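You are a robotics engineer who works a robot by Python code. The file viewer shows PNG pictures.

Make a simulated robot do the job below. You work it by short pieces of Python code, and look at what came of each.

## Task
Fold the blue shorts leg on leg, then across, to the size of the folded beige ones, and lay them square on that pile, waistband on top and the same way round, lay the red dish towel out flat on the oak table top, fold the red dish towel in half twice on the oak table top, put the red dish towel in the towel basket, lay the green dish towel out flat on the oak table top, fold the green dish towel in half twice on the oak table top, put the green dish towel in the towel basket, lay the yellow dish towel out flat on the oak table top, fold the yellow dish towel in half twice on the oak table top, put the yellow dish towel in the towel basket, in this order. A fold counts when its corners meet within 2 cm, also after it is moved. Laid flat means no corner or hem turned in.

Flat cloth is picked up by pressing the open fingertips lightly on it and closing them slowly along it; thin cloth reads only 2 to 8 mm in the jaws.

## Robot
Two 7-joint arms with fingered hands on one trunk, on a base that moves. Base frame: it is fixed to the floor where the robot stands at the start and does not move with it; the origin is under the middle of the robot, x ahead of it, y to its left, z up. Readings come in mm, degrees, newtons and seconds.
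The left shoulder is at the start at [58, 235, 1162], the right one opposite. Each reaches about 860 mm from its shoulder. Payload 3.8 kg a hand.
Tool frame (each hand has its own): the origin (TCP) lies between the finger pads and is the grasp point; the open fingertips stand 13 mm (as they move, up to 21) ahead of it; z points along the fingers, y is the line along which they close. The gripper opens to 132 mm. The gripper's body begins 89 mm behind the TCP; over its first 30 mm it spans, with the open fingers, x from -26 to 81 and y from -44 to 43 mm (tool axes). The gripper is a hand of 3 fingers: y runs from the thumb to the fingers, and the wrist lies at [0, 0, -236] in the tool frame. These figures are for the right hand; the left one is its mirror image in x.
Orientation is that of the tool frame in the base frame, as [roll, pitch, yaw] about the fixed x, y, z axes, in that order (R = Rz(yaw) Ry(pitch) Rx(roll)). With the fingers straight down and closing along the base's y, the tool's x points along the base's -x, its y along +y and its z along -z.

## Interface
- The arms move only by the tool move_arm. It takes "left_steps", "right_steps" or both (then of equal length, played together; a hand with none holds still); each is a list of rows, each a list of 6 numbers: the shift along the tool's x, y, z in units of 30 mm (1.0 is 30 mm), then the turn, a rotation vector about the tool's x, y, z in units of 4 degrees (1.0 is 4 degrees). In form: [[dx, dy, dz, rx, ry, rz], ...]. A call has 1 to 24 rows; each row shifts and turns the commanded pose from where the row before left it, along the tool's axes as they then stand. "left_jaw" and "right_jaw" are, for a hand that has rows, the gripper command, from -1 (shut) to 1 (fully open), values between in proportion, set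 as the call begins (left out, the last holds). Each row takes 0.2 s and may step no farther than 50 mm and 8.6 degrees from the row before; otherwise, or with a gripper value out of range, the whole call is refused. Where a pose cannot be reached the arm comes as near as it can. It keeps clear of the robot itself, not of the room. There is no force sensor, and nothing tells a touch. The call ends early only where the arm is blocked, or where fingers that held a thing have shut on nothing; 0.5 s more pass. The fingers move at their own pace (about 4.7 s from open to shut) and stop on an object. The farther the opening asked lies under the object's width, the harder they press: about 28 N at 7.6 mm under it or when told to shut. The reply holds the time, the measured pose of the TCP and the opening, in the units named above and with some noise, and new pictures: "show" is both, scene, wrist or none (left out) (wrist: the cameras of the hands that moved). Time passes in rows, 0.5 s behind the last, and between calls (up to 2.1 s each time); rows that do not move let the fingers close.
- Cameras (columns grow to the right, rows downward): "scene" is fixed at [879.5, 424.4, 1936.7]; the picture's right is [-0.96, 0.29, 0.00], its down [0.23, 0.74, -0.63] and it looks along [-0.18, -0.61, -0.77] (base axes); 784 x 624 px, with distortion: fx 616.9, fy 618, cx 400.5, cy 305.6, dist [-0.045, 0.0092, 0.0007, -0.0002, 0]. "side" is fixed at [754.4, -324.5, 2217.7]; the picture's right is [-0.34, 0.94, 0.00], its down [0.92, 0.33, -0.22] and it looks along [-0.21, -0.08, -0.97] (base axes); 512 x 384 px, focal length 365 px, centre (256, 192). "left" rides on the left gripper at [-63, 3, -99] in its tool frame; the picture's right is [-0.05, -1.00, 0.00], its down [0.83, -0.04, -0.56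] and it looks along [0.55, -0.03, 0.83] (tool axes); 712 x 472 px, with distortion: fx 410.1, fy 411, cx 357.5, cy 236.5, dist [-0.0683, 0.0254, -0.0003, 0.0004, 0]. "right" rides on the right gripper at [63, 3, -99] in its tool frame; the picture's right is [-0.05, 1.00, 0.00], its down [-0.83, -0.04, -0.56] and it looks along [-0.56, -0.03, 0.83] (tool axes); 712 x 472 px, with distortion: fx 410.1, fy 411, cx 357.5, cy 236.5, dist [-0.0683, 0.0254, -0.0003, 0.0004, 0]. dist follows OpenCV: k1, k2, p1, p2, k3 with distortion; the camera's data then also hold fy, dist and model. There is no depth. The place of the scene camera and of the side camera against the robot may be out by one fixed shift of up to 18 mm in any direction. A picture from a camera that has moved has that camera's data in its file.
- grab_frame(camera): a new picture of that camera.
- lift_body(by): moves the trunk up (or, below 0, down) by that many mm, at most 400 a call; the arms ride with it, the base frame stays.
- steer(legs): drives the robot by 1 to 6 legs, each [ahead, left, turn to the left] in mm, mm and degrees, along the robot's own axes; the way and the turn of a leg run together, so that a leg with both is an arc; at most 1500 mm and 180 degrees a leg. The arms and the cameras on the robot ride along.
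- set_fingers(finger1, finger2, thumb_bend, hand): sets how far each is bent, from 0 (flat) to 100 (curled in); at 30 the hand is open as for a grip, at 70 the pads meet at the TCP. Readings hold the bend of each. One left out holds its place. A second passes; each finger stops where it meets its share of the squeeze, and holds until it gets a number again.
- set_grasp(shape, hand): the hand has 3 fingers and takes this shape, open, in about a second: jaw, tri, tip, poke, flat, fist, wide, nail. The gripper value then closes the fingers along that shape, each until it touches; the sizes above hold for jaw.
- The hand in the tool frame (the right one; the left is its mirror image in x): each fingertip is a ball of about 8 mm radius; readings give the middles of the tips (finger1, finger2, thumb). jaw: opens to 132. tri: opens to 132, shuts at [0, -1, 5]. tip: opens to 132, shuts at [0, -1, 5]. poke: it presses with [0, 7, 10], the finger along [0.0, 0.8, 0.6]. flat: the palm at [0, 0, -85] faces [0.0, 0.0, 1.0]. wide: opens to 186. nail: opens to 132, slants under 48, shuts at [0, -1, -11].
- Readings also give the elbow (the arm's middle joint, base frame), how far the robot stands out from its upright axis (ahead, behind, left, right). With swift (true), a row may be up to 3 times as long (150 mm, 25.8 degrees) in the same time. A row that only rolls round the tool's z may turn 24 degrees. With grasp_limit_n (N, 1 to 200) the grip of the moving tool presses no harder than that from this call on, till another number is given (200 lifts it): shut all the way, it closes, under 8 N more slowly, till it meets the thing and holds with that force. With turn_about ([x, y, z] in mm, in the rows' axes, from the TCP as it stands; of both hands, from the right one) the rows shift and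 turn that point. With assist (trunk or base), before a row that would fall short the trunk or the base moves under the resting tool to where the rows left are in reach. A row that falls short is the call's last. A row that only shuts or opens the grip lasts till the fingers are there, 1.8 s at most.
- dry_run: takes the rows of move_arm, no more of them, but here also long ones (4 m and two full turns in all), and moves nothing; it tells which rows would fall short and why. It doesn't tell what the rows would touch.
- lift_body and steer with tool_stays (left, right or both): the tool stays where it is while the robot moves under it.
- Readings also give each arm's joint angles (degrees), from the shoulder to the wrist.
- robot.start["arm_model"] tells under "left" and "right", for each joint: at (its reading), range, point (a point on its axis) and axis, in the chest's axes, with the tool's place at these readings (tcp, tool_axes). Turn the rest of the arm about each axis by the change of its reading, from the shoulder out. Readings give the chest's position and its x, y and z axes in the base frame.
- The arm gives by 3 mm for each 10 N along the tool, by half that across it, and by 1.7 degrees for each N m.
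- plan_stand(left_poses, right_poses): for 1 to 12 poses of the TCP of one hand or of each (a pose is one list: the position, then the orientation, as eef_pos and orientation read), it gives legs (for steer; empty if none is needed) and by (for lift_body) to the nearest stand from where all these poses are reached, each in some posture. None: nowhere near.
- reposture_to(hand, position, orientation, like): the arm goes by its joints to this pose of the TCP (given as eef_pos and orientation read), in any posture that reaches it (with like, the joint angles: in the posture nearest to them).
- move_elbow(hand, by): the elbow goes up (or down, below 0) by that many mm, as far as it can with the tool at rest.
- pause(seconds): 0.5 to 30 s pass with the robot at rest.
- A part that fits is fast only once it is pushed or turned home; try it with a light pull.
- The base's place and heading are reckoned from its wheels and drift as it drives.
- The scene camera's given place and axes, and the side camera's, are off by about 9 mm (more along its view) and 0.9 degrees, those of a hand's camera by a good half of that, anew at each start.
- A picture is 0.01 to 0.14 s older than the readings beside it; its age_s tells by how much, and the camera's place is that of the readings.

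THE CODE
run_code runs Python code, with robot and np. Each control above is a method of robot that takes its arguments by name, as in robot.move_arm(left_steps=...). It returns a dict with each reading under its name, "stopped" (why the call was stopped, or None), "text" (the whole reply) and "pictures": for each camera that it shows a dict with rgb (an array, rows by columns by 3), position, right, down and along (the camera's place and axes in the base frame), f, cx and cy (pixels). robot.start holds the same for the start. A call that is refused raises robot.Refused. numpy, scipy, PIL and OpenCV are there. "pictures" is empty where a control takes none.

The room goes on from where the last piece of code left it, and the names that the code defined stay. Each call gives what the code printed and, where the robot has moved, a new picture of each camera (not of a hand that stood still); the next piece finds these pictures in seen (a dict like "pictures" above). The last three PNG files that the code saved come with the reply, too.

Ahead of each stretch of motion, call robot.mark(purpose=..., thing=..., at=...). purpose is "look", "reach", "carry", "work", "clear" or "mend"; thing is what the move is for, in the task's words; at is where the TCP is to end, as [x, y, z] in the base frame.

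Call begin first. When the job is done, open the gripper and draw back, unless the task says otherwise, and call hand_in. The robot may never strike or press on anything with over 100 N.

Request:
begin()

```text
The code runs in /workdir/runs/start0.
t: 0.0
left_eef_pos: [429.7, -84.9, 988.4]
left_orientation: [-179.8, 0.0, 179.6]
left_finger_gap: 131.8
left_shape: jaw
left_bend: [30.0, 30.0, 30.0]
left_fingertips: [[-11.3, 73.8, 5.4], [12.5, 73.8, 5.3], [0.0, -74.4, 4.4]]
left_joint angles: [106.6, 22.3, -63.4, 85.9, -89.8, 100.0, -4.3]
left_elbow: [380.1, 206.1, 1172.1]
right_eef_pos: [306.4, -318.4, 1334.0]
right_orientation: [179.7, -0.1, -179.6]
right_finger_gap: 131.8
right_shape: jaw
right_bend: [30.0, 30.0, 30.0]
right_fingertips: [[11.9, 74.0, 5.5], [-11.2, 74.4, 4.7], [0.4, -75.4, 4.1]]
right_joint angles: [166.7, 1.4, 97.4, 90.7, 37.1, 115.4, 20.1]
right_elbow: [199.0, -82.8, 1422.8]
trunk travel left (down, up): [-444.0, 38.0]
robot x, y, heading: [1.3, 2.1, -0.1]
stands out: [520.0, 280.0, 300.0, 400.0]
chest position: [12.4, -0.0, 1148.6]
chest axes: [[0.9592, 0.0, -0.2828], [0.0, 1.0, 0.0], [0.2828, 0.0, 0.9592]]
at 0 s; pictures: scene, right, left, side
```

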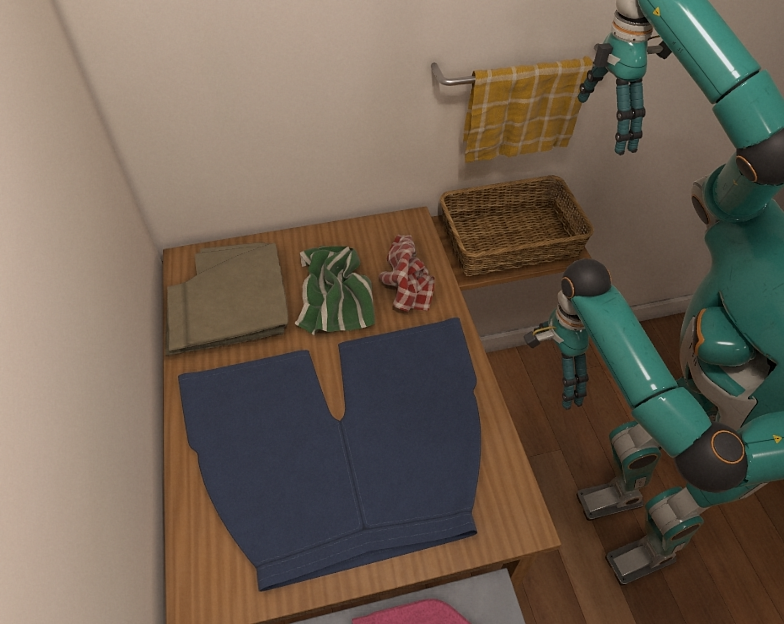

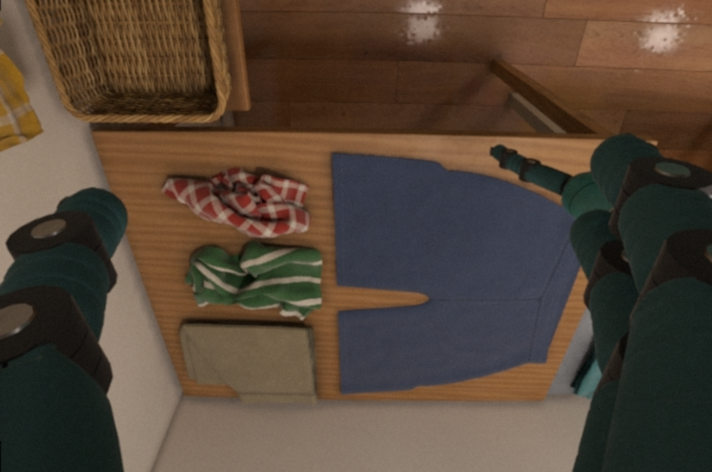

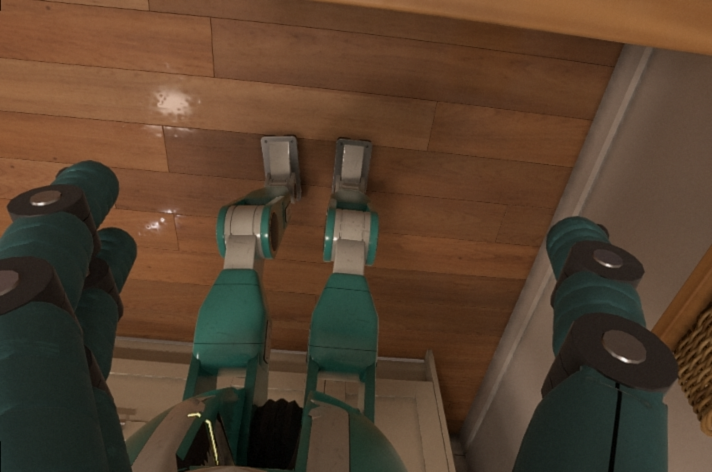

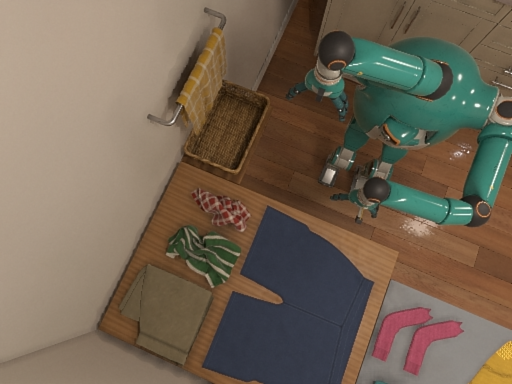

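```python
import numpy as np, cv2, json
from PIL import Image
s=robot.start
print(s.keys())
for k,v in s.items():
    if k not in('pictures','text'): print(k,v)
for k,p in s['pictures'].items():
    print(k,{a:(b if a!='rgb' else b.shape) for a,b in p.items()})
def sv(p,name,box=None,sc=2):
    im=Image.fromarray(p['rgb'] if isinstance(p,dict) else p)
    if box: im=im.crop(box)
    im=im.resize((int(im.width*sc),int(im.height*sc)),Image.LANCZOS); im.save(name)
sv(s['pictures']['scene'],'a.png',(140,180,600,624),3)
sv(s['pictures']['side'],'b.png',(80,0,420,384),3.5)
sv(s['pictures']['right'],'c.png',None,2)
```

```text
dict_keys(['stopped', 'text', 't', 'left_eef_pos', 'left_orientation', 'left_finger_gap', 'left_shape', 'left_bend', 'left_fingertips', 'left_joint angles', 'left_elbow', 'right_eef_pos', 'right_orientation', 'right_finger_gap', 'right_shape', 'right_bend', 'right_fingertips', 'right_joint angles', 'right_elbow', 'trunk travel left (down, up)', 'robot x, y, heading', 'stands out', 'chest position', 'chest axes', 'pictures', 'arm_model'])
stopped None
t 0.0
left_eef_pos [429.7, -84.9, 988.4]
left_orientation [-179.8, 0.0, 179.6]
left_finger_gap 131.8
left_shape jaw
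left_bend [30.0, 30.0, 30.0]
left_fingertips [[-11.3, 73.8, 5.4], [12.5, 73.8, 5.3], [0.0, -74.4, 4.4]]
left_joint angles [106.6, 22.3, -63.4, 85.9, -89.8, 100.0, -4.3]
left_elbow [380.1, 206.1, 1172.1]
right_eef_pos [306.4, -318.4, 1334.0]
right_orientation [179.7, -0.1, -179.6]
right_finger_gap 131.8
right_shape jaw
right_bend [30.0, 30.0, 30.0]
right_fingertips [[11.9, 74.0, 5.5], [-11.2, 74.4, 4.7], [0.4, -75.4, 4.1]]
right_joint angles [166.7, 1.4, 97.4, 90.7, 37.1, 115.4, 20.1]
right_elbow [199.0, -82.8, 1422.8]
trunk travel left (down, up) [-444.0, 38.0]
robot x, y, heading [1.3, 2.1, -0.1]
stands out [520.0, 280.0, 300.0, 400.0]
chest position [12.4, -0.0, 1148.6]
chest axes [[0.9592, 0.0, -0.2828], [0.0, 1.0, 0.0], [0.2828, 0.0, 0.9592]]
arm_model {'left': {'at': [106.64, 22.26, -63.43, 85.94, -89.75, 99.97, -4.34], 'range': [[-66.0, 170.0], [-23.0, 147.0], [-147.0, 147.0], [2.0, 144.0], [-164.0, 164.0], [-115.0, 115.0], [-172.0, 172.0]], 'point': [[20.0, 173.9, 0.0], [39.5, 235.2, 25.1], [131.9, 235.2, 53.9], [345.7, 206.1, 126.3], [375.4, 114.7, 152.7], [378.6, -84.1, 190.9], [394.1, -84.2, 138.1]], 'axis': [[0.0, -0.9553, -0.2955], [-0.2863, -0.2832, 0.9154], [-0.9544, -0.0002, -0.2986], [0.294, -0.1758, -0.9395], [-0.0155, 0.982, -0.1885], [0.9569, 0.0692, 0.2819], [-0.2828, 0.0034, 0.9592]], 'slides': [False, False, False, False, False, False, False], 'tcp': [445.4, -84.9, -35.8], 'tool_axes': [[-0.9591, 0.0066, -0.2828], [0.0073, 1.0, -0.0014], [0.2828, -0.0034, -0.9592]]}, 'right': {'at': [166.73, 1.35, 97.35, 90.72, 37.07, 115.36, 20.1], 'range': [[-66.0, 170.0], [-23.0, 147.0], [-147.0, 147.0], [2.0, 144.0], [-164.0, 164.0], [-115.0, 115.0], [-172.0, 172.0]], 'point': [[20.0, -173.9, 0.0], [24.7, -231.0, 38.5], [46.0, -179.0, 117.2], [101.4, -82.7, 315.8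], [125.5, -148.0, 387.2], [162.7, -319.8, 487.5], [178.2, -319.5, 434.7]], 'axis': [[0.0, -0.9553, 0.2955], [0.9733, -0.0678, -0.2192], [0.2208, 0.5374, 0.8139], [0.9573, 0.0403, -0.2863], [0.1838, -0.8491, 0.4953], [0.8983, 0.3497, 0.266], [0.2819, 0.0058, -0.9594]], 'slides': [False, False, False, False, False, False, False], 'tcp': [229.3, -318.4, 260.7], 'tool_axes': [[-0.9594, -0.0064, -0.2819], [-0.0078, 1.0, 0.0037], [0.2819, 0.0058, -0.9594]]}}
scene {'position': array([ 879.5,  424.4, 1936.7]), 'right': array([-0.9568,  0.2907,  0.    ]), 'down': array([ 0.2252,  0.7412, -0.6324]), 'along': array([-0.1838, -0.6051, -0.7746]), 'f': 616.9, 'cx': 400.5, 'cy': 305.6, 'fy': 618.0, 'dist': array([-0.045 ,  0.0092,  0.0007, -0.0002,  0.    ]), 'model': 'radial', 'age_s': 0.116, 'rgb': (624, 784, 3)}
right {'position': array([ 243.7, -315.9, 1432.7]), 'right': array([0.0464, 0.999 , 0.0058]), 'down': array([ 0.8314, -0.0418,  0.5541]), 'along': array([ 0.5537, -0.0208, -0.8324]), 'f': 410.1, 'cx': 357.5, 'cy': 236.5, 'fy': 411.0, 'dist': array([-0.0683,  0.0254, -0.0003,  0.0004,  0.    ]), 'model': 'radial', 'age_s': 0.101, 'rgb': (472, 712, 3)}
left {'position': array([ 491.9,  -81.3, 1087.2]), 'right': array([ 0.0447, -0.999 ,  0.0031]), 'down': array([-0.8308, -0.0355,  0.5555]), 'along': array([-0.5548, -0.0273, -0.8316]), 'f': 410.1, 'cx': 357.5, 'cy': 236.5, 'fy': 411.0, 'dist': array([-0.0683,  0.0254, -0.0003,  0.0004,  0.    ]), 'model': 'radial', 'age_s': 0.104, 'rgb': (472, 712, 3)}
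side {'position': array([ 754.4, -324.5, 2217.7]), 'right': array([-0.3382,  0.9411,  0.    ]), 'down': array([ 0.9172,  0.3296, -0.2236]), 'along': array([-0.2105, -0.0756, -0.9747]), 'f': 365.1, 'cx': 256.0, 'cy': 192.0, 'age_s': 0.094, 'rgb': (384, 512, 3)}
at 0 s; pictures: a.png, b.png, c.png
```

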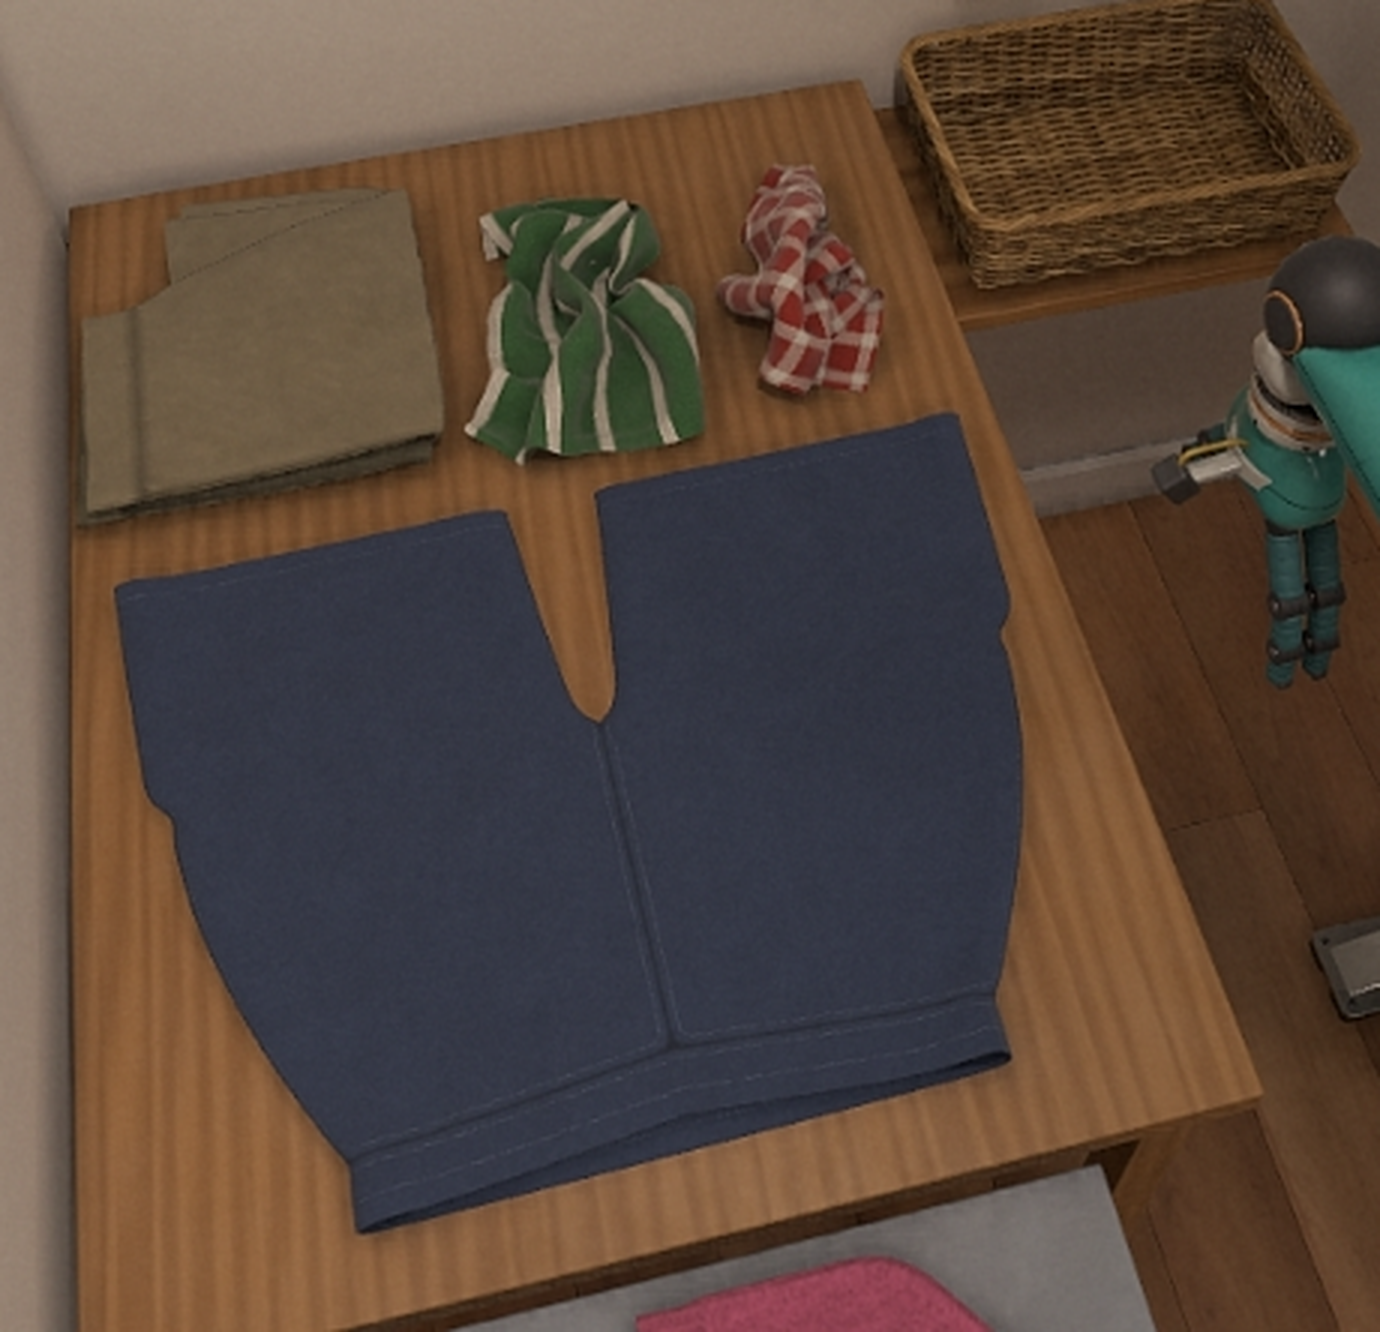

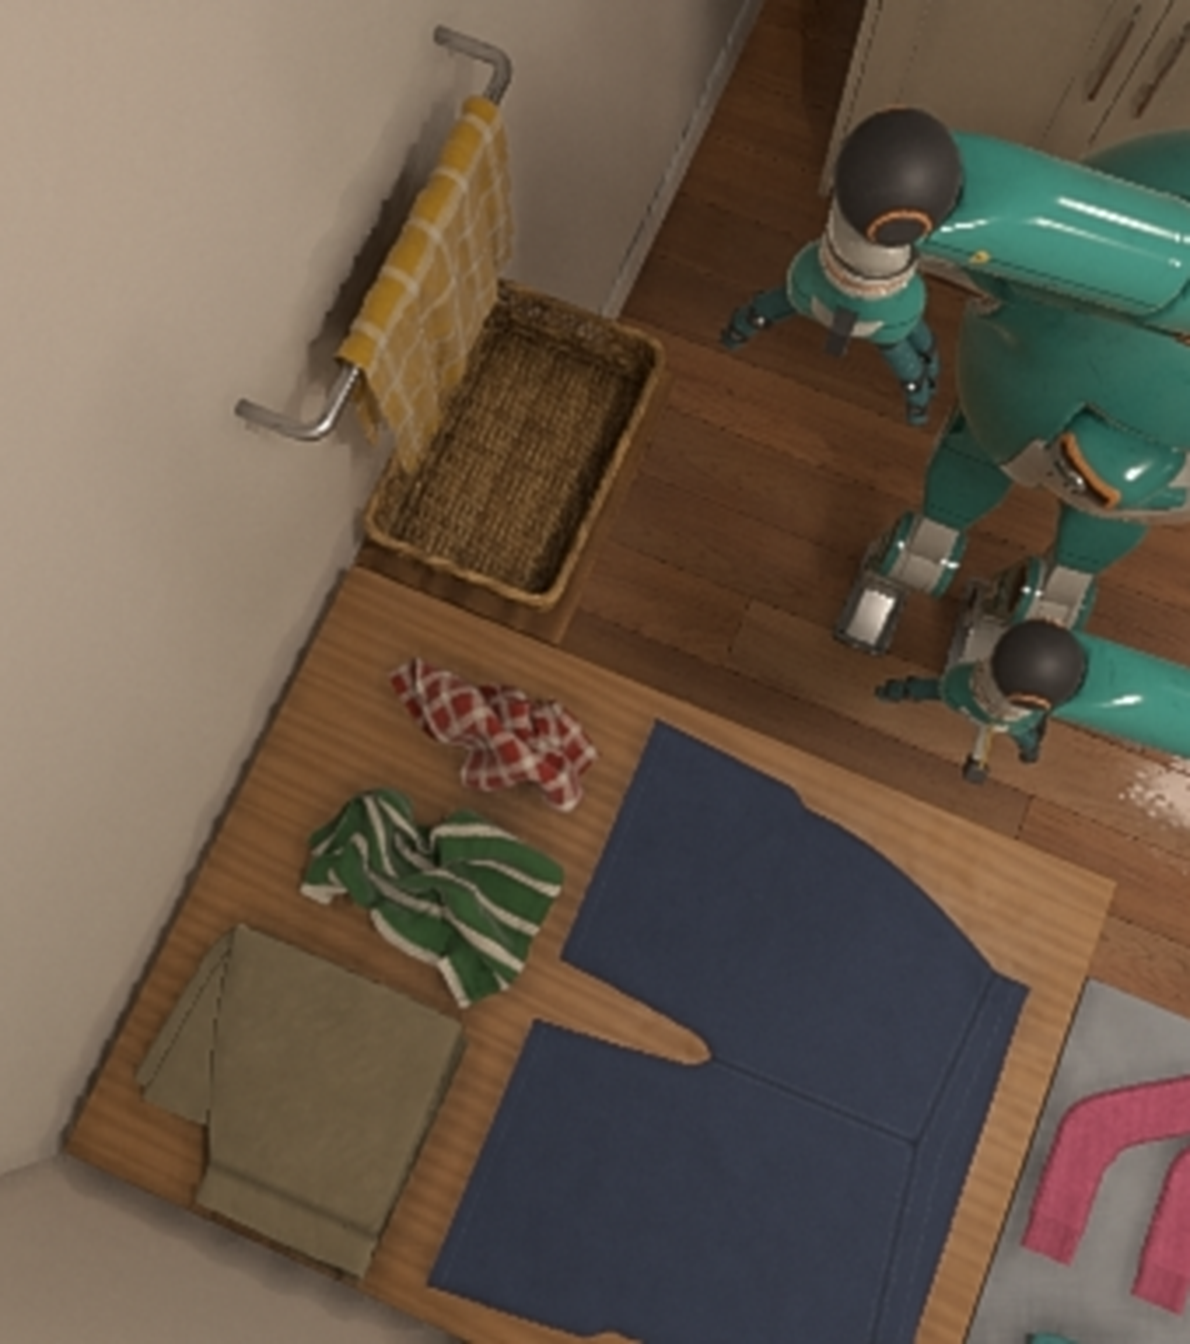

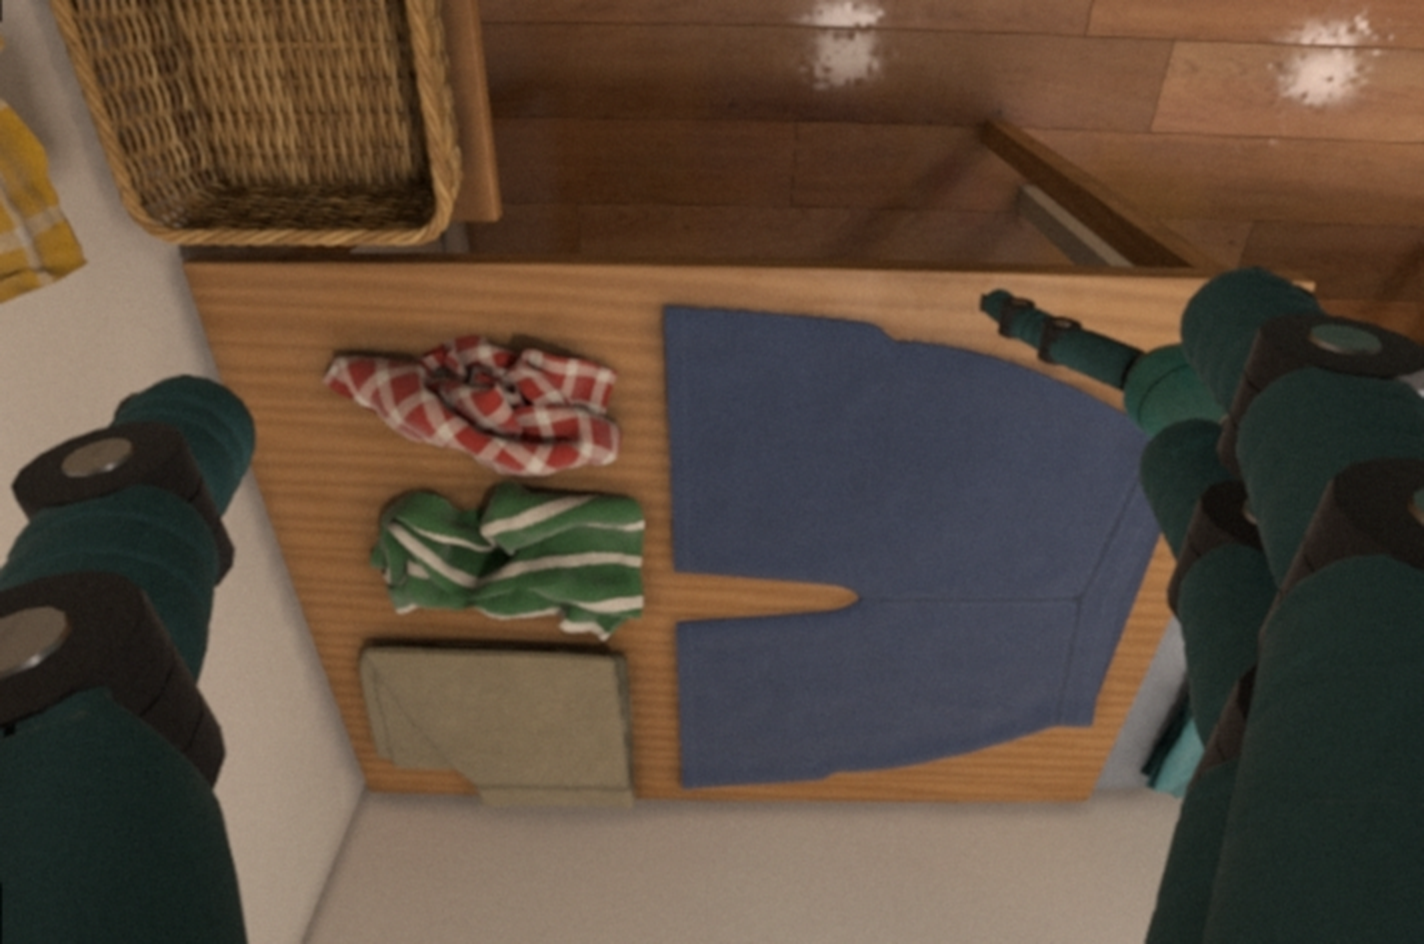

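```python
from scipy.spatial.transform import Rotation as Rot
from scipy.optimize import least_squares
def Kd(p):
    K=np.array([[p['f'],0,p['cx']],[0,p.get('fy',p['f']),p['cy']],[0,0,1.]]); d=np.array(p.get('dist',np.zeros(5)),float); return K,d
def CR(p):
    R=np.array([p['right'],p['down'],p['along']],float); U,_,V=np.linalg.svd(R); return U@V
def ray(p,uv):
    K,d=Kd(p); n=cv2.undistortPoints(np.array(uv,float).reshape(-1,1,2),K,d).reshape(-1,2)
    v=np.c_[n,np.ones(len(n))]@CR(p); return v/np.linalg.norm(v,axis=1)[:,None]
def onz(p,uv,z):
    v=ray(p,uv); o=np.array(p['position'],float); t=(z-o[2])/v[:,2]; r=o+v*t[:,None]
    return r[0] if np.ndim(uv)==1 else r
def proj(p,X):
    K,d=Kd(p); Xc=(np.atleast_2d(np.array(X,float))-p['position'])@CR(p).T
    uv,_=cv2.projectPoints(Xc.reshape(-1,1,3),np.zeros(3),np.zeros(3),K,d); uv=uv.reshape(-1,2)
    return uv[0] if np.ndim(X)==1 else uv
def tri(obs):
    A=np.zeros((3,3));b=np.zeros(3)
    for p,uv in obs:
        v=ray(p,uv)[0];M=np.eye(3)-np.outer(v,v);A+=M;b+=M@p['position']
    X=np.linalg.solve(A,b)
    return X,[float(np.linalg.norm(np.cross(X-p['position'],ray(p,uv)[0]))) for p,uv in obs]
np.set_printoptions(precision=1,suppress=True,linewidth=150)
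P0=s['pictures']
A=lambda x,y:(140+(x+.5)/3-.5,180+(y+.5)/3-.5)
B=lambda x,y:(80+(x+.5)/3.5-.5,(y+.5)/3.5-.5)
C=lambda x,y:((x+.5)/2-.5,(y+.5)/2-.5)
pts={'t_nr':(A(862,81),B(350,567),C(185,263)),
't_fr':(A(69,209),B(66,1152),C(368,790)),
't_nl':(A(1262,1096),B(1116,884),C(1314,283)),
'hemNo':(A(957,414),B(657,719),C(664,306)),
'hemNi':(A(595,493),B(561,957),C(674,570)),
'hemFi':(A(504,511),B(533,1020),C(677,623)),
'hemFo':(A(115,585),B(428,1284),C(683,787)),
'crotch':(A(600,721),B(711,1056),C(859,598)),
'wc':(A(672,1046),B(917,1141),C(1082,597)),
'wN':(A(1011,1058),B(1029,990),None),
'wF':(A(358,1233),None,C(1092,725)),
}
for k,(a,b,c) in pts.items():
    ob=[(P0[n],u) for n,u in zip(('scene','side','right'),(a,b,c)) if u is not None]
    print(k,*tri(ob))
    if len(ob)==3: print('    ',tri(ob[:2])[0],tri(ob[1:])[0],tri(ob[::2])[0])
```

```text
t_nr [ 439.3 -762.1  804.7] [7.321482023746995, 6.423248239842814, 11.987685162643935]
     [ 439.3 -766.6  809.5] [ 437.8 -763.8  793.5] [ 441.3 -754.   810.1]
t_fr [1134.  -805.3  802.1] [12.733546275818755, 6.326355771598722, 7.967924535749811]
     [1131.5 -798.7  819.1] [1129.6 -802.3  797.6] [1141.4 -811.   797.7]
t_nl [493.9 159.4 812.6] [4.837512461400944, 5.978887457349955, 2.899131414119499]
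     [490.6 158.9 800.7] [490.7 152.7 824.9] [497.  162.  812.2]
hemNo [ 491.6 -370.5  821.6] [6.525218951509934, 5.356034648234005, 6.23137697247099]
     [ 491.6 -374.7  819.5] [ 488.1 -368.8  825. ] [ 494.2 -368.8  820.9]
hemNi [ 771.4 -383.1  812.8] [8.761878465901725, 6.1154733440973805, 5.9275444977078235]
     [ 772.3 -385.5  815.1] [ 765.7 -380.9  815.2] [ 775.8 -382.9  810.4]
hemFi [ 841.4 -386.4  814. ] [7.010626595235205, 5.811139450708314, 6.892936257634056]
     [ 842.1 -390.6  813.2] [ 837.  -384.7  815.3] [ 844.6 -384.6  813.5]
hemFo [1120.6 -398.5  815.7] [10.534607253427389, 5.659701908264497, 7.0160101832827]
     [1120.1 -398.9  824.5] [1115.4 -396.   813.8] [1125.9 -399.3  813.5]
crotch [ 813.1 -197.7  815.6] [6.784011963333481, 6.229733983999544, 4.33053329667006]
     [ 813.6 -200.9  811.6] [ 806.9 -197.8  821.4] [ 817.3 -196.2  814.4]
wc [821.9  30.6 818.3] [7.645625723485579, 7.253536926903597, 3.824002115567834]
     [822.4  28.4 811.1] [814.2  27.6 826.8] [826.7  32.9 817.2]
wN [632.   96.  814.7] [3.05942481535411, 3.0594248153538652]
wF [1026.2   86.2  820.1] [3.9361451697261756, 3.936145169726066]
at 0 s; pictures: none, as the robot has not moved
```

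```python
from PIL import ImageDraw
def ortho(p,z,x0=400,x1=1220,y0=-850,y1=220,res=1.0,grid=100,name=None,marks=()):
    # picture: up = +x, left = +y
    xs=np.arange(x1,x0,-res); ys=np.arange(y1,y0,-res)
    X,Y=np.meshgrid(xs,ys,indexing='ij')
    Pn=np.stack([X,Y,np.full_like(X,z)],-1).reshape(-1,3).astype(float)
    K,d=Kd(p); Xc=(Pn-p['position'])@CR(p).T
    zz=np.maximum(Xc[:,2],1e-3);a=Xc[:,0]/zz;b=Xc[:,1]/zz;r2=a*a+b*b
    k=1+d[0]*r2+d[1]*r2*r2
    u=K[0,0]*(a*k+2*d[2]*a*b+d[3]*(r2+2*a*a))+K[0,2]; v=K[1,1]*(b*k+d[2]*(r2+2*b*b)+2*d[3]*a*b)+K[1,2]
    im=cv2.remap(np.ascontiguousarray(p['rgb']),u.reshape(X.shape).astype('f4'),v.reshape(X.shape).astype('f4'),cv2.INTER_CUBIC)
    if name is None: return im
    I=Image.fromarray(np.clip(255*(im/255.)**0.75,0,255).astype('u1')); D=ImageDraw.Draw(I,'RGBA')
    if grid:
        for x in np.arange(np.ceil(x0/grid)*grid,x1,grid):
            r=(x1-x)/res; D.line([(0,r),(I.width,r)],fill=(255,255,255,60)); D.text((2,r),str(int(x)),fill=(255,255,0,255))
        for y in np.arange(np.ceil(y0/grid)*grid,y1,grid):
            c=(y1-y)/res; D.line([(c,0),(c,I.height)],fill=(255,255,255,60)); D.text((c+2,2),str(int(y)),fill=(255,255,0,255))
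    for m in marks:
        r=(x1-m[0])/res;c=(y1-m[1])/res; D.ellipse([c-3,r-3,c+3,r+3],outline=(0,255,255,255))
    I.save(name); return im
def Rof(o): return Rot.from_euler('xyz',o,degrees=True).as_matrix()
def tipsW(r,h): return np.array(r[h+'_eef_pos'])+np.array(r[h+'_fingertips'])@Rof(r[h+'_orientation']).T
def crop(p,c,w=40,sc=8,marks=(),gam=0.7):
    x0,y0=int(c[0]-w),int(c[1]-w)
    im=Image.fromarray(np.clip(255*(p['rgb']/255.)**gam,0,255).astype('u1')).crop((x0,y0,x0+2*w,y0+2*w)).resize((2*w*sc,2*w*sc),Image.BICUBIC)
    D=ImageDraw.Draw(im,'RGBA')
    st=10 if w<=60 else 20
    for x in range((x0//st+1)*st,x0+2*w,st): D.line([((x-x0+.5)*sc,0),((x-x0+.5)*sc,8)],fill='yellow'); D.text(((x-x0+.5)*sc+2,8),str(x),fill='yellow')
    for y in range((y0//st+1)*st,y0+2*w,st): D.line([(0,(y-y0+.5)*sc),(8,(y-y0+.5)*sc)],fill='yellow'); D.text((10,(y-y0+.5)*sc-5),str(y),fill='yellow')
    for m in marks:
        a,b=(m[0]-x0+.5)*sc,(m[1]-y0+.5)*sc; D.ellipse([a-3,b-3,a+3,b+3],fill='red')
    return im
def mosaic(ims,name,n=2):
    w=max(i.width for i in ims);h=max(i.height for i in ims);M=Image.new('RGB',(w*n,h*((len(ims)+n-1)//n)))
    for k,i in enumerate(ims): M.paste(i,((k%n)*w,(k//n)*h))
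    M.save(name)
ims=[]
for cam in('scene','side'):
    for h in('left','right'):
        uv=proj(P0[cam],tipsW(s,h)); print(cam,h,uv.tolist()); ims.append(crop(P0[cam],uv.mean(0),40,8,uv))
mosaic(ims,'a.png')
ortho(P0['scene'],812,name='b.png',res=0.8);ortho(P0['side'],812,name='c.png',res=0.8)
```

```text
scene left [[566.3497641052135, 408.9300336396845], [578.5254320627714, 405.4943858642933], [537.4520628297539, 341.4894580397907]]
scene right [[627.9192507012102, 154.19187884502594], [615.5657438727831, 156.49051621128194], [577.7279404784565, 104.635310769977]]
side left [[373.4058787041362, 219.0950895387897], [375.3411908716831, 212.62616356159967], [333.0190712195178, 201.28109758262795]]
side right [[344.121687920902, 116.78751699433896], [341.8484174004756, 124.47591481361175], [288.62561126532006, 103.09988630776013]]
at 0 s; pictures: a.png, b.png, c.png
```

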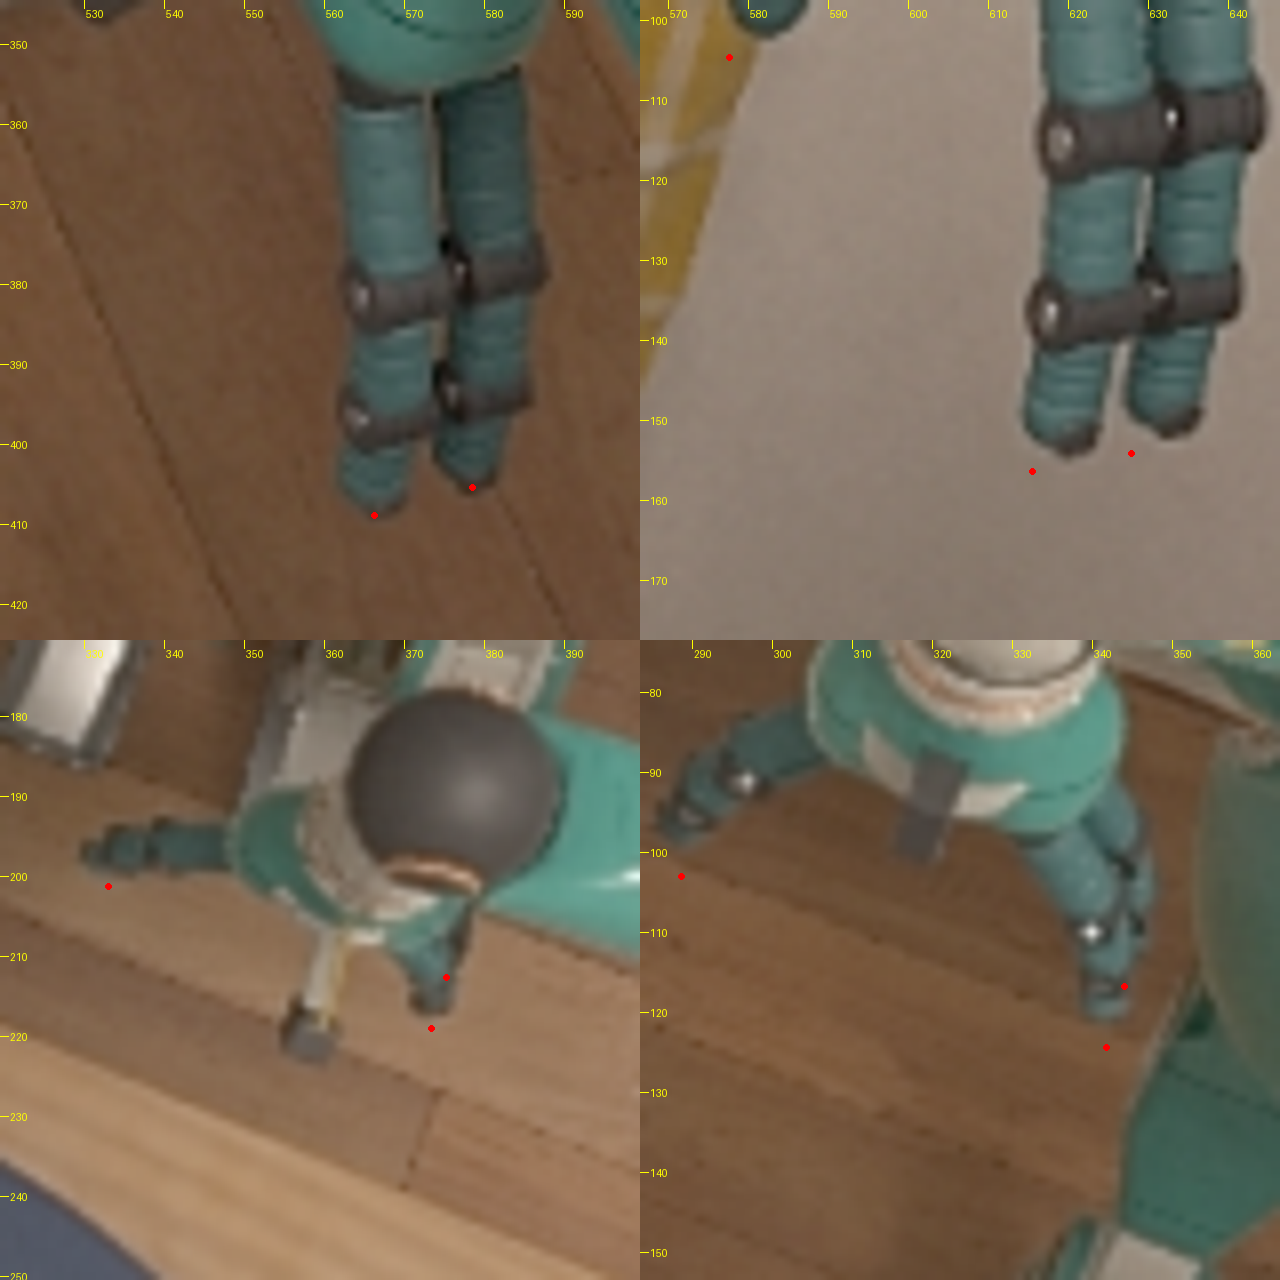

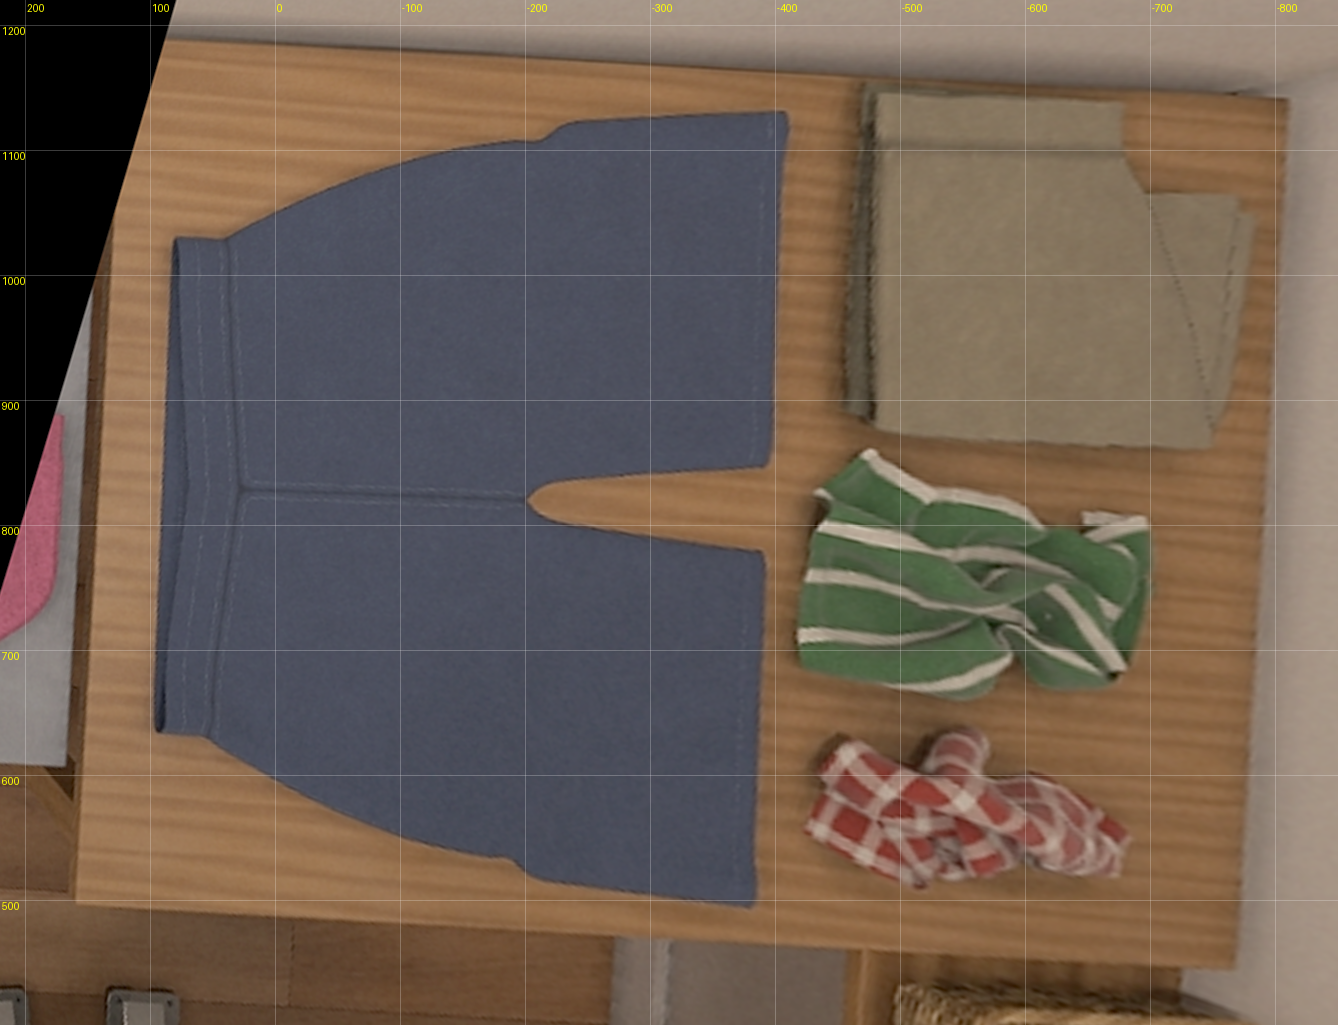

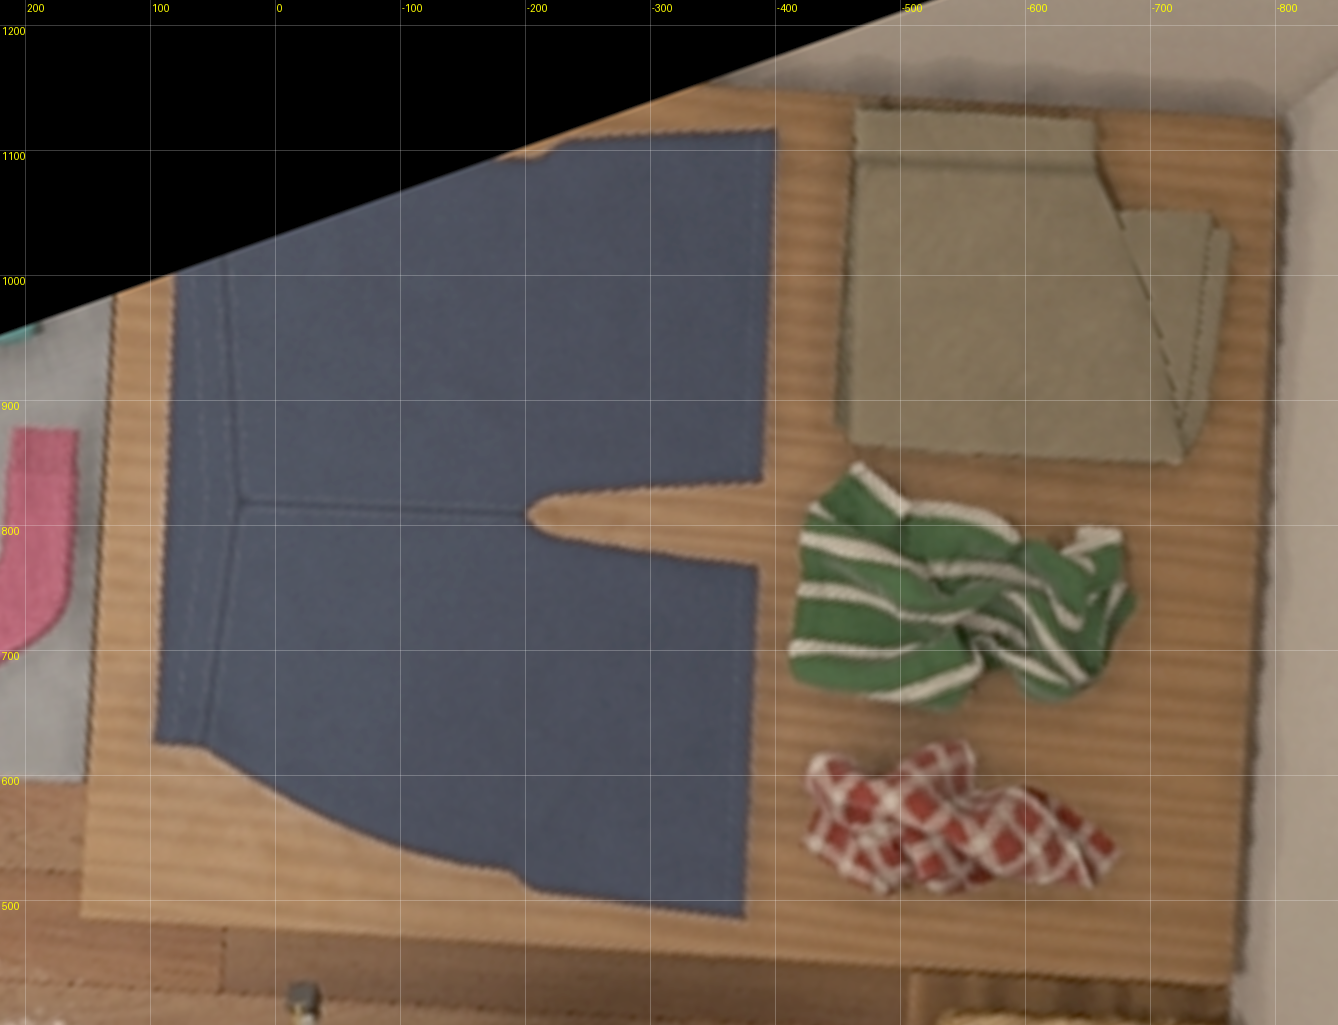

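```python
def adj(p,d):
    q=dict(p); R=CR(p); R2=Rot.from_rotvec(np.radians(d[3:6])).as_matrix()@R
    q['right'],q['down'],q['along']=R2; q['position']=np.array(p['position'])+np.array(d[:3])@R; return q
tl,tr=tipsW(s,'left'),tipsW(s,'right')
known=[('scene',tl[0],(566.2,404.5)),('scene',tl[1],(577.8,401.5)),('scene',tr[1],(619.3,149)),('scene',tr[0],(632.2,147)),('scene',tr[2],(582.3,97)),
('side',tl[2],(332,197)),('side',tl[0],(373.5,214.8)),('side',tr[2],(288.8,95.8)),('side',tr[1],(341.7,118.2)),('right',tl[2],C(996,305))]
names=list(pts)
def res(x):
    cams={'scene':adj(P0['scene'],x[0:6]),'side':adj(P0['side'],x[6:12]),'right':adj(P0['right'],x[12:18])}
    r=[x[0:3]/10,x[3:6]/.6,x[6:9]/10,x[9:12]/.6,x[12:15]/4,x[15:18]/.4]
    zt=x[18]
    for i,k in enumerate(names):
        X=x[19+3*i:22+3*i]
        for n,u in zip(('scene','side','right'),pts[k]):
            if u is not None: r.append((proj(cams[n],X)-u)/.7)
        r.append([(X[2]-zt-(0 if k[:2]=='t_' else 4))/2])
    for n,X,u in known: r.append((proj(cams[n],X)-u)/1.5)
    return np.concatenate(r)
x0=np.r_[np.zeros(18),810,np.concatenate([tri([(P0[n],u) for n,u in zip(('scene','side','right'),pts[k]) if u is not None])[0] for k in names])]
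sol=least_squares(res,x0);x=sol.x
np.set_printoptions(precision=2)
print(x[:18].reshape(3,6),x[18],sol.cost, np.sqrt(np.diag(np.linalg.inv(sol.jac.T@sol.jac)))[18])
np.set_printoptions(precision=1)
for i,k in enumerate(names): print(k,x[19+3*i:22+3*i])
CAL={'scene':x[0:6].copy(),'side':x[6:12].copy(),'right':x[12:18].copy(),'left':np.zeros(6)}
for h in('left','right'): print(h,proj(P0[h],tipsW(s,h)))
for lp,rp in [([[1020,60,825,180,0,180]],[[1110,-385,825,180,0,180]]),([[1020,60,825,180,-30,180]],[[1110,-385,825,180,-30,180]]),([[1020,60,825,180,30,180]],[[1110,-385,825,180,30,180]])]:
    print(Rof(lp[0][3:])[:,2]); print(robot.plan_stand(left_poses=lp,right_poses=rp))
```

```text
[[-4.25 11.35 10.02  0.09 -0.25  0.54]
 [ 2.56 10.61  6.62  0.14 -0.    0.17]
 [ 2.43  0.89  3.05 -0.07  0.27  0.8 ]] 800.8083497922432 21.26018973554185 3.2542579876639004
t_nr [ 445.9 -756.5  800. ]
t_fr [1138.6 -795.1  798.7]
t_nl [495.  164.7 799.5]
hemNo [ 496.8 -368.4  806.3]
hemNi [ 777.2 -378.   803.2]
hemFi [ 846.8 -380.1  804.5]
hemFo [1125.9 -391.3  805.6]
crotch [ 818.1 -191.6  804.5]
wc [826.   37.3 805.5]
wN [634.  102.3 805.9]
wF [1024.8   91.6  807.3]
left [[100.6 170.3]
 [122.3 240.2]
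 [602.6 228.9]]
right [[616.8 170. ]
 [597.8 239.4]
 [110.2 230.9]]
[ 0.  0. -1.]
{'stopped': None, 'text': 'legs: None\nby: None', 'legs': None, 'by': None, 'pictures': {}}
[-0.5  0.  -0.9]
{'stopped': None, 'text': 'legs: None\nby: None', 'legs': None, 'by': None, 'pictures': {}}
[ 0.5  0.  -0.9]
{'stopped': None, 'text': 'legs: [[450.0, -225.0, 0.0]]\nby: 0.0', 'legs': [[450.0, -225.0, 0.0]], 'by': 0.0, 'pictures': {}}
at 0 s; pictures: scene, side
```

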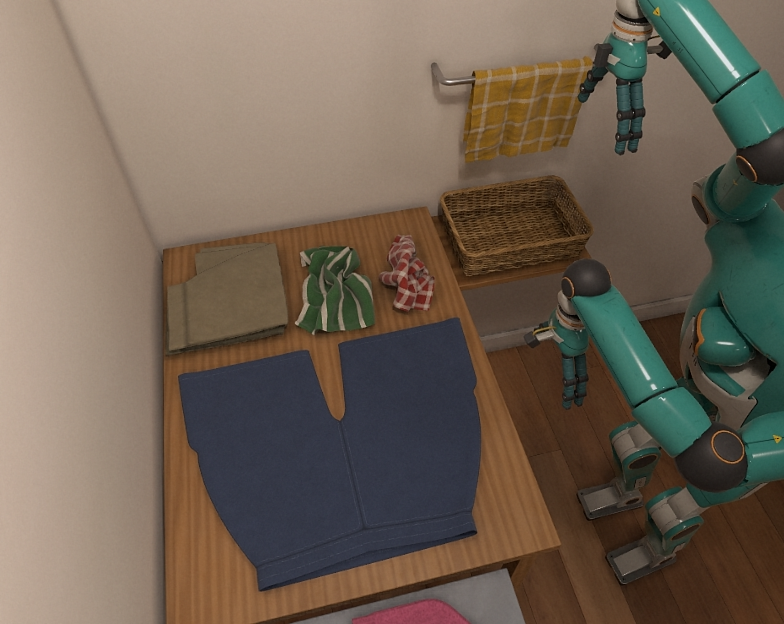

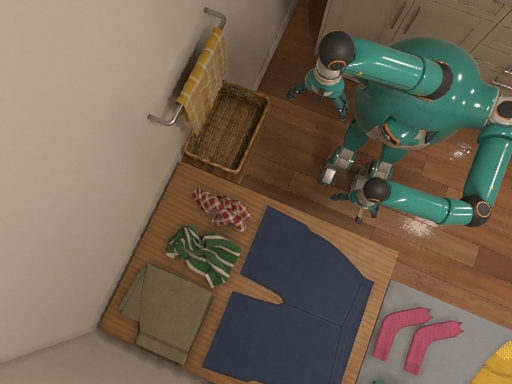

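```python
AM=s['arm_model']
def fk(h,q,full=False):
    m=AM[h];R=np.eye(3);t=np.zeros(3);ps=[];ax=[]
    for i in range(7):
        a=np.array(m['axis'][i]);a=a/np.linalg.norm(a);p=np.array(m['point'][i])
        ps.append(R@p+t);ax.append(R@a)
        Ri=Rot.from_rotvec(a*np.radians(q[i]-m['at'][i])).as_matrix()
        t=R@(p-Ri@p)+t;R=R@Ri
    T=np.array(m['tool_axes']).T
    out=(R@np.array(m['tcp'])+t,R@T)
    return out+(np.array(ps),np.array(ax)) if full else out
def chest(r): return np.array(r['chest position']),np.array(r['chest axes']).T
for h in('left','right'):
    c,Rc=chest(s);p,R=fk(h,s[h+'_joint angles']);print(c+Rc@p,Rot.from_matrix(Rc@R).as_euler('xyz',degrees=True))
def pose(r,h): return np.array(r[h+'_eef_pos'],float),Rof(r[h+'_orientation'])
def row(p0,R0,p1,R1): return list(R0.T@(np.array(p1)-p0)/30)+list(np.degrees(Rot.from_matrix(R0.T@R1).as_rotvec())/4)
p0,R0=pose(s,'left')
for x in (600,650,700,750,800,900):
    r=robot.dry_run(left_steps=[row(p0,R0,[x,235,820],R0)]); print(x,r['text'])
sc=adj(P0['scene'],CAL['scene']);sd=adj(P0['side'],CAL['side'])
print('rknee',tri([(sc,(635,440)),(sd,(343,158))]))
print('lknee',tri([(sc,(673,510)),(sd,(381,170))]))
sv(P0['scene'],'a.png',(540,150,784,624),3);sv(P0['side'],'b.png',(280,10,512,260),5)
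```

```text
[430.1 -84.5 988.3] [-179.8    0.   179.8]
[ 306.3 -318.4 1333.6] [ 179.6   -0.1 -179.6]
600 every row is in reach
left fingertips at the last pose, as now bent (base frame): [[612.0, 309.0, 815.0], [588.0, 309.0, 815.0], [599.0, 160.0, 816.0]]
650 every row is in reach
left fingertips at the last pose, as now bent (base frame): [[662.0, 309.0, 815.0], [638.0, 309.0, 815.0], [649.0, 160.0, 816.0]]
700 left hand would fall short: row 1 (row 1: the arm is stretched; short by 43.0 mm and 0.0 degrees; the last pose is in reach with the trunk moved by -50.0 mm; with assist the robot looks for a place from which the rows are in reach)
left fingertips at the last pose, as now bent (base frame): [[712.0, 309.0, 815.0], [688.0, 309.0, 815.0], [699.0, 160.0, 816.0]]
750 left hand would fall short: row 1 (row 1: the arm is stretched; short by 116.0 mm and 0.0 degrees; no clear posture reaches the last pose from here; it does with the base 100.0 mm ahead and 0.0 to the left and the trunk moved by -150.0; with assist the robot looks for a place from which the rows are in reach)
left fingertips at the last pose, as now bent (base frame): [[762.0, 309.0, 815.0], [738.0, 309.0, 815.0], [749.0, 160.0, 816.0]]
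800 left hand would fall short: row 1 (row 1: the arm is stretched; short by 182.0 mm and 0.0 degrees; no clear posture reaches the last pose from here; it does with the base 200.0 mm ahead and 0.0 to the left; with assist the robot looks for a place from which the rows are in reach)
left fingertips at the last pose, as now bent (base frame): [[812.0, 309.0, 815.0], [788.0, 309.0, 815.0], [799.0, 160.0, 816.0]]
900 left hand would fall short: row 1 (row 1: the arm is stretched; short by 305.0 mm and 0.0 degrees; no clear posture reaches the last pose from here; it does with the base 300.0 mm ahead and 0.0 to the left; with assist the robot looks for a place from which the rows are in reach)
left fingertips at the last pose, as now bent (base frame): [[912.0, 309.0, 815.0], [888.0, 309.0, 815.0], [899.0, 160.0, 816.0]]
rknee (array([  74.8, -102.3,  465.6]), [2.295012556476772, 2.2950125564768964])
lknee (array([ 74.4,  92. , 463.8]), [2.4684432137155783, 2.4684432137154317])
at 0 s; pictures: scene, side, a.png, b.png
```

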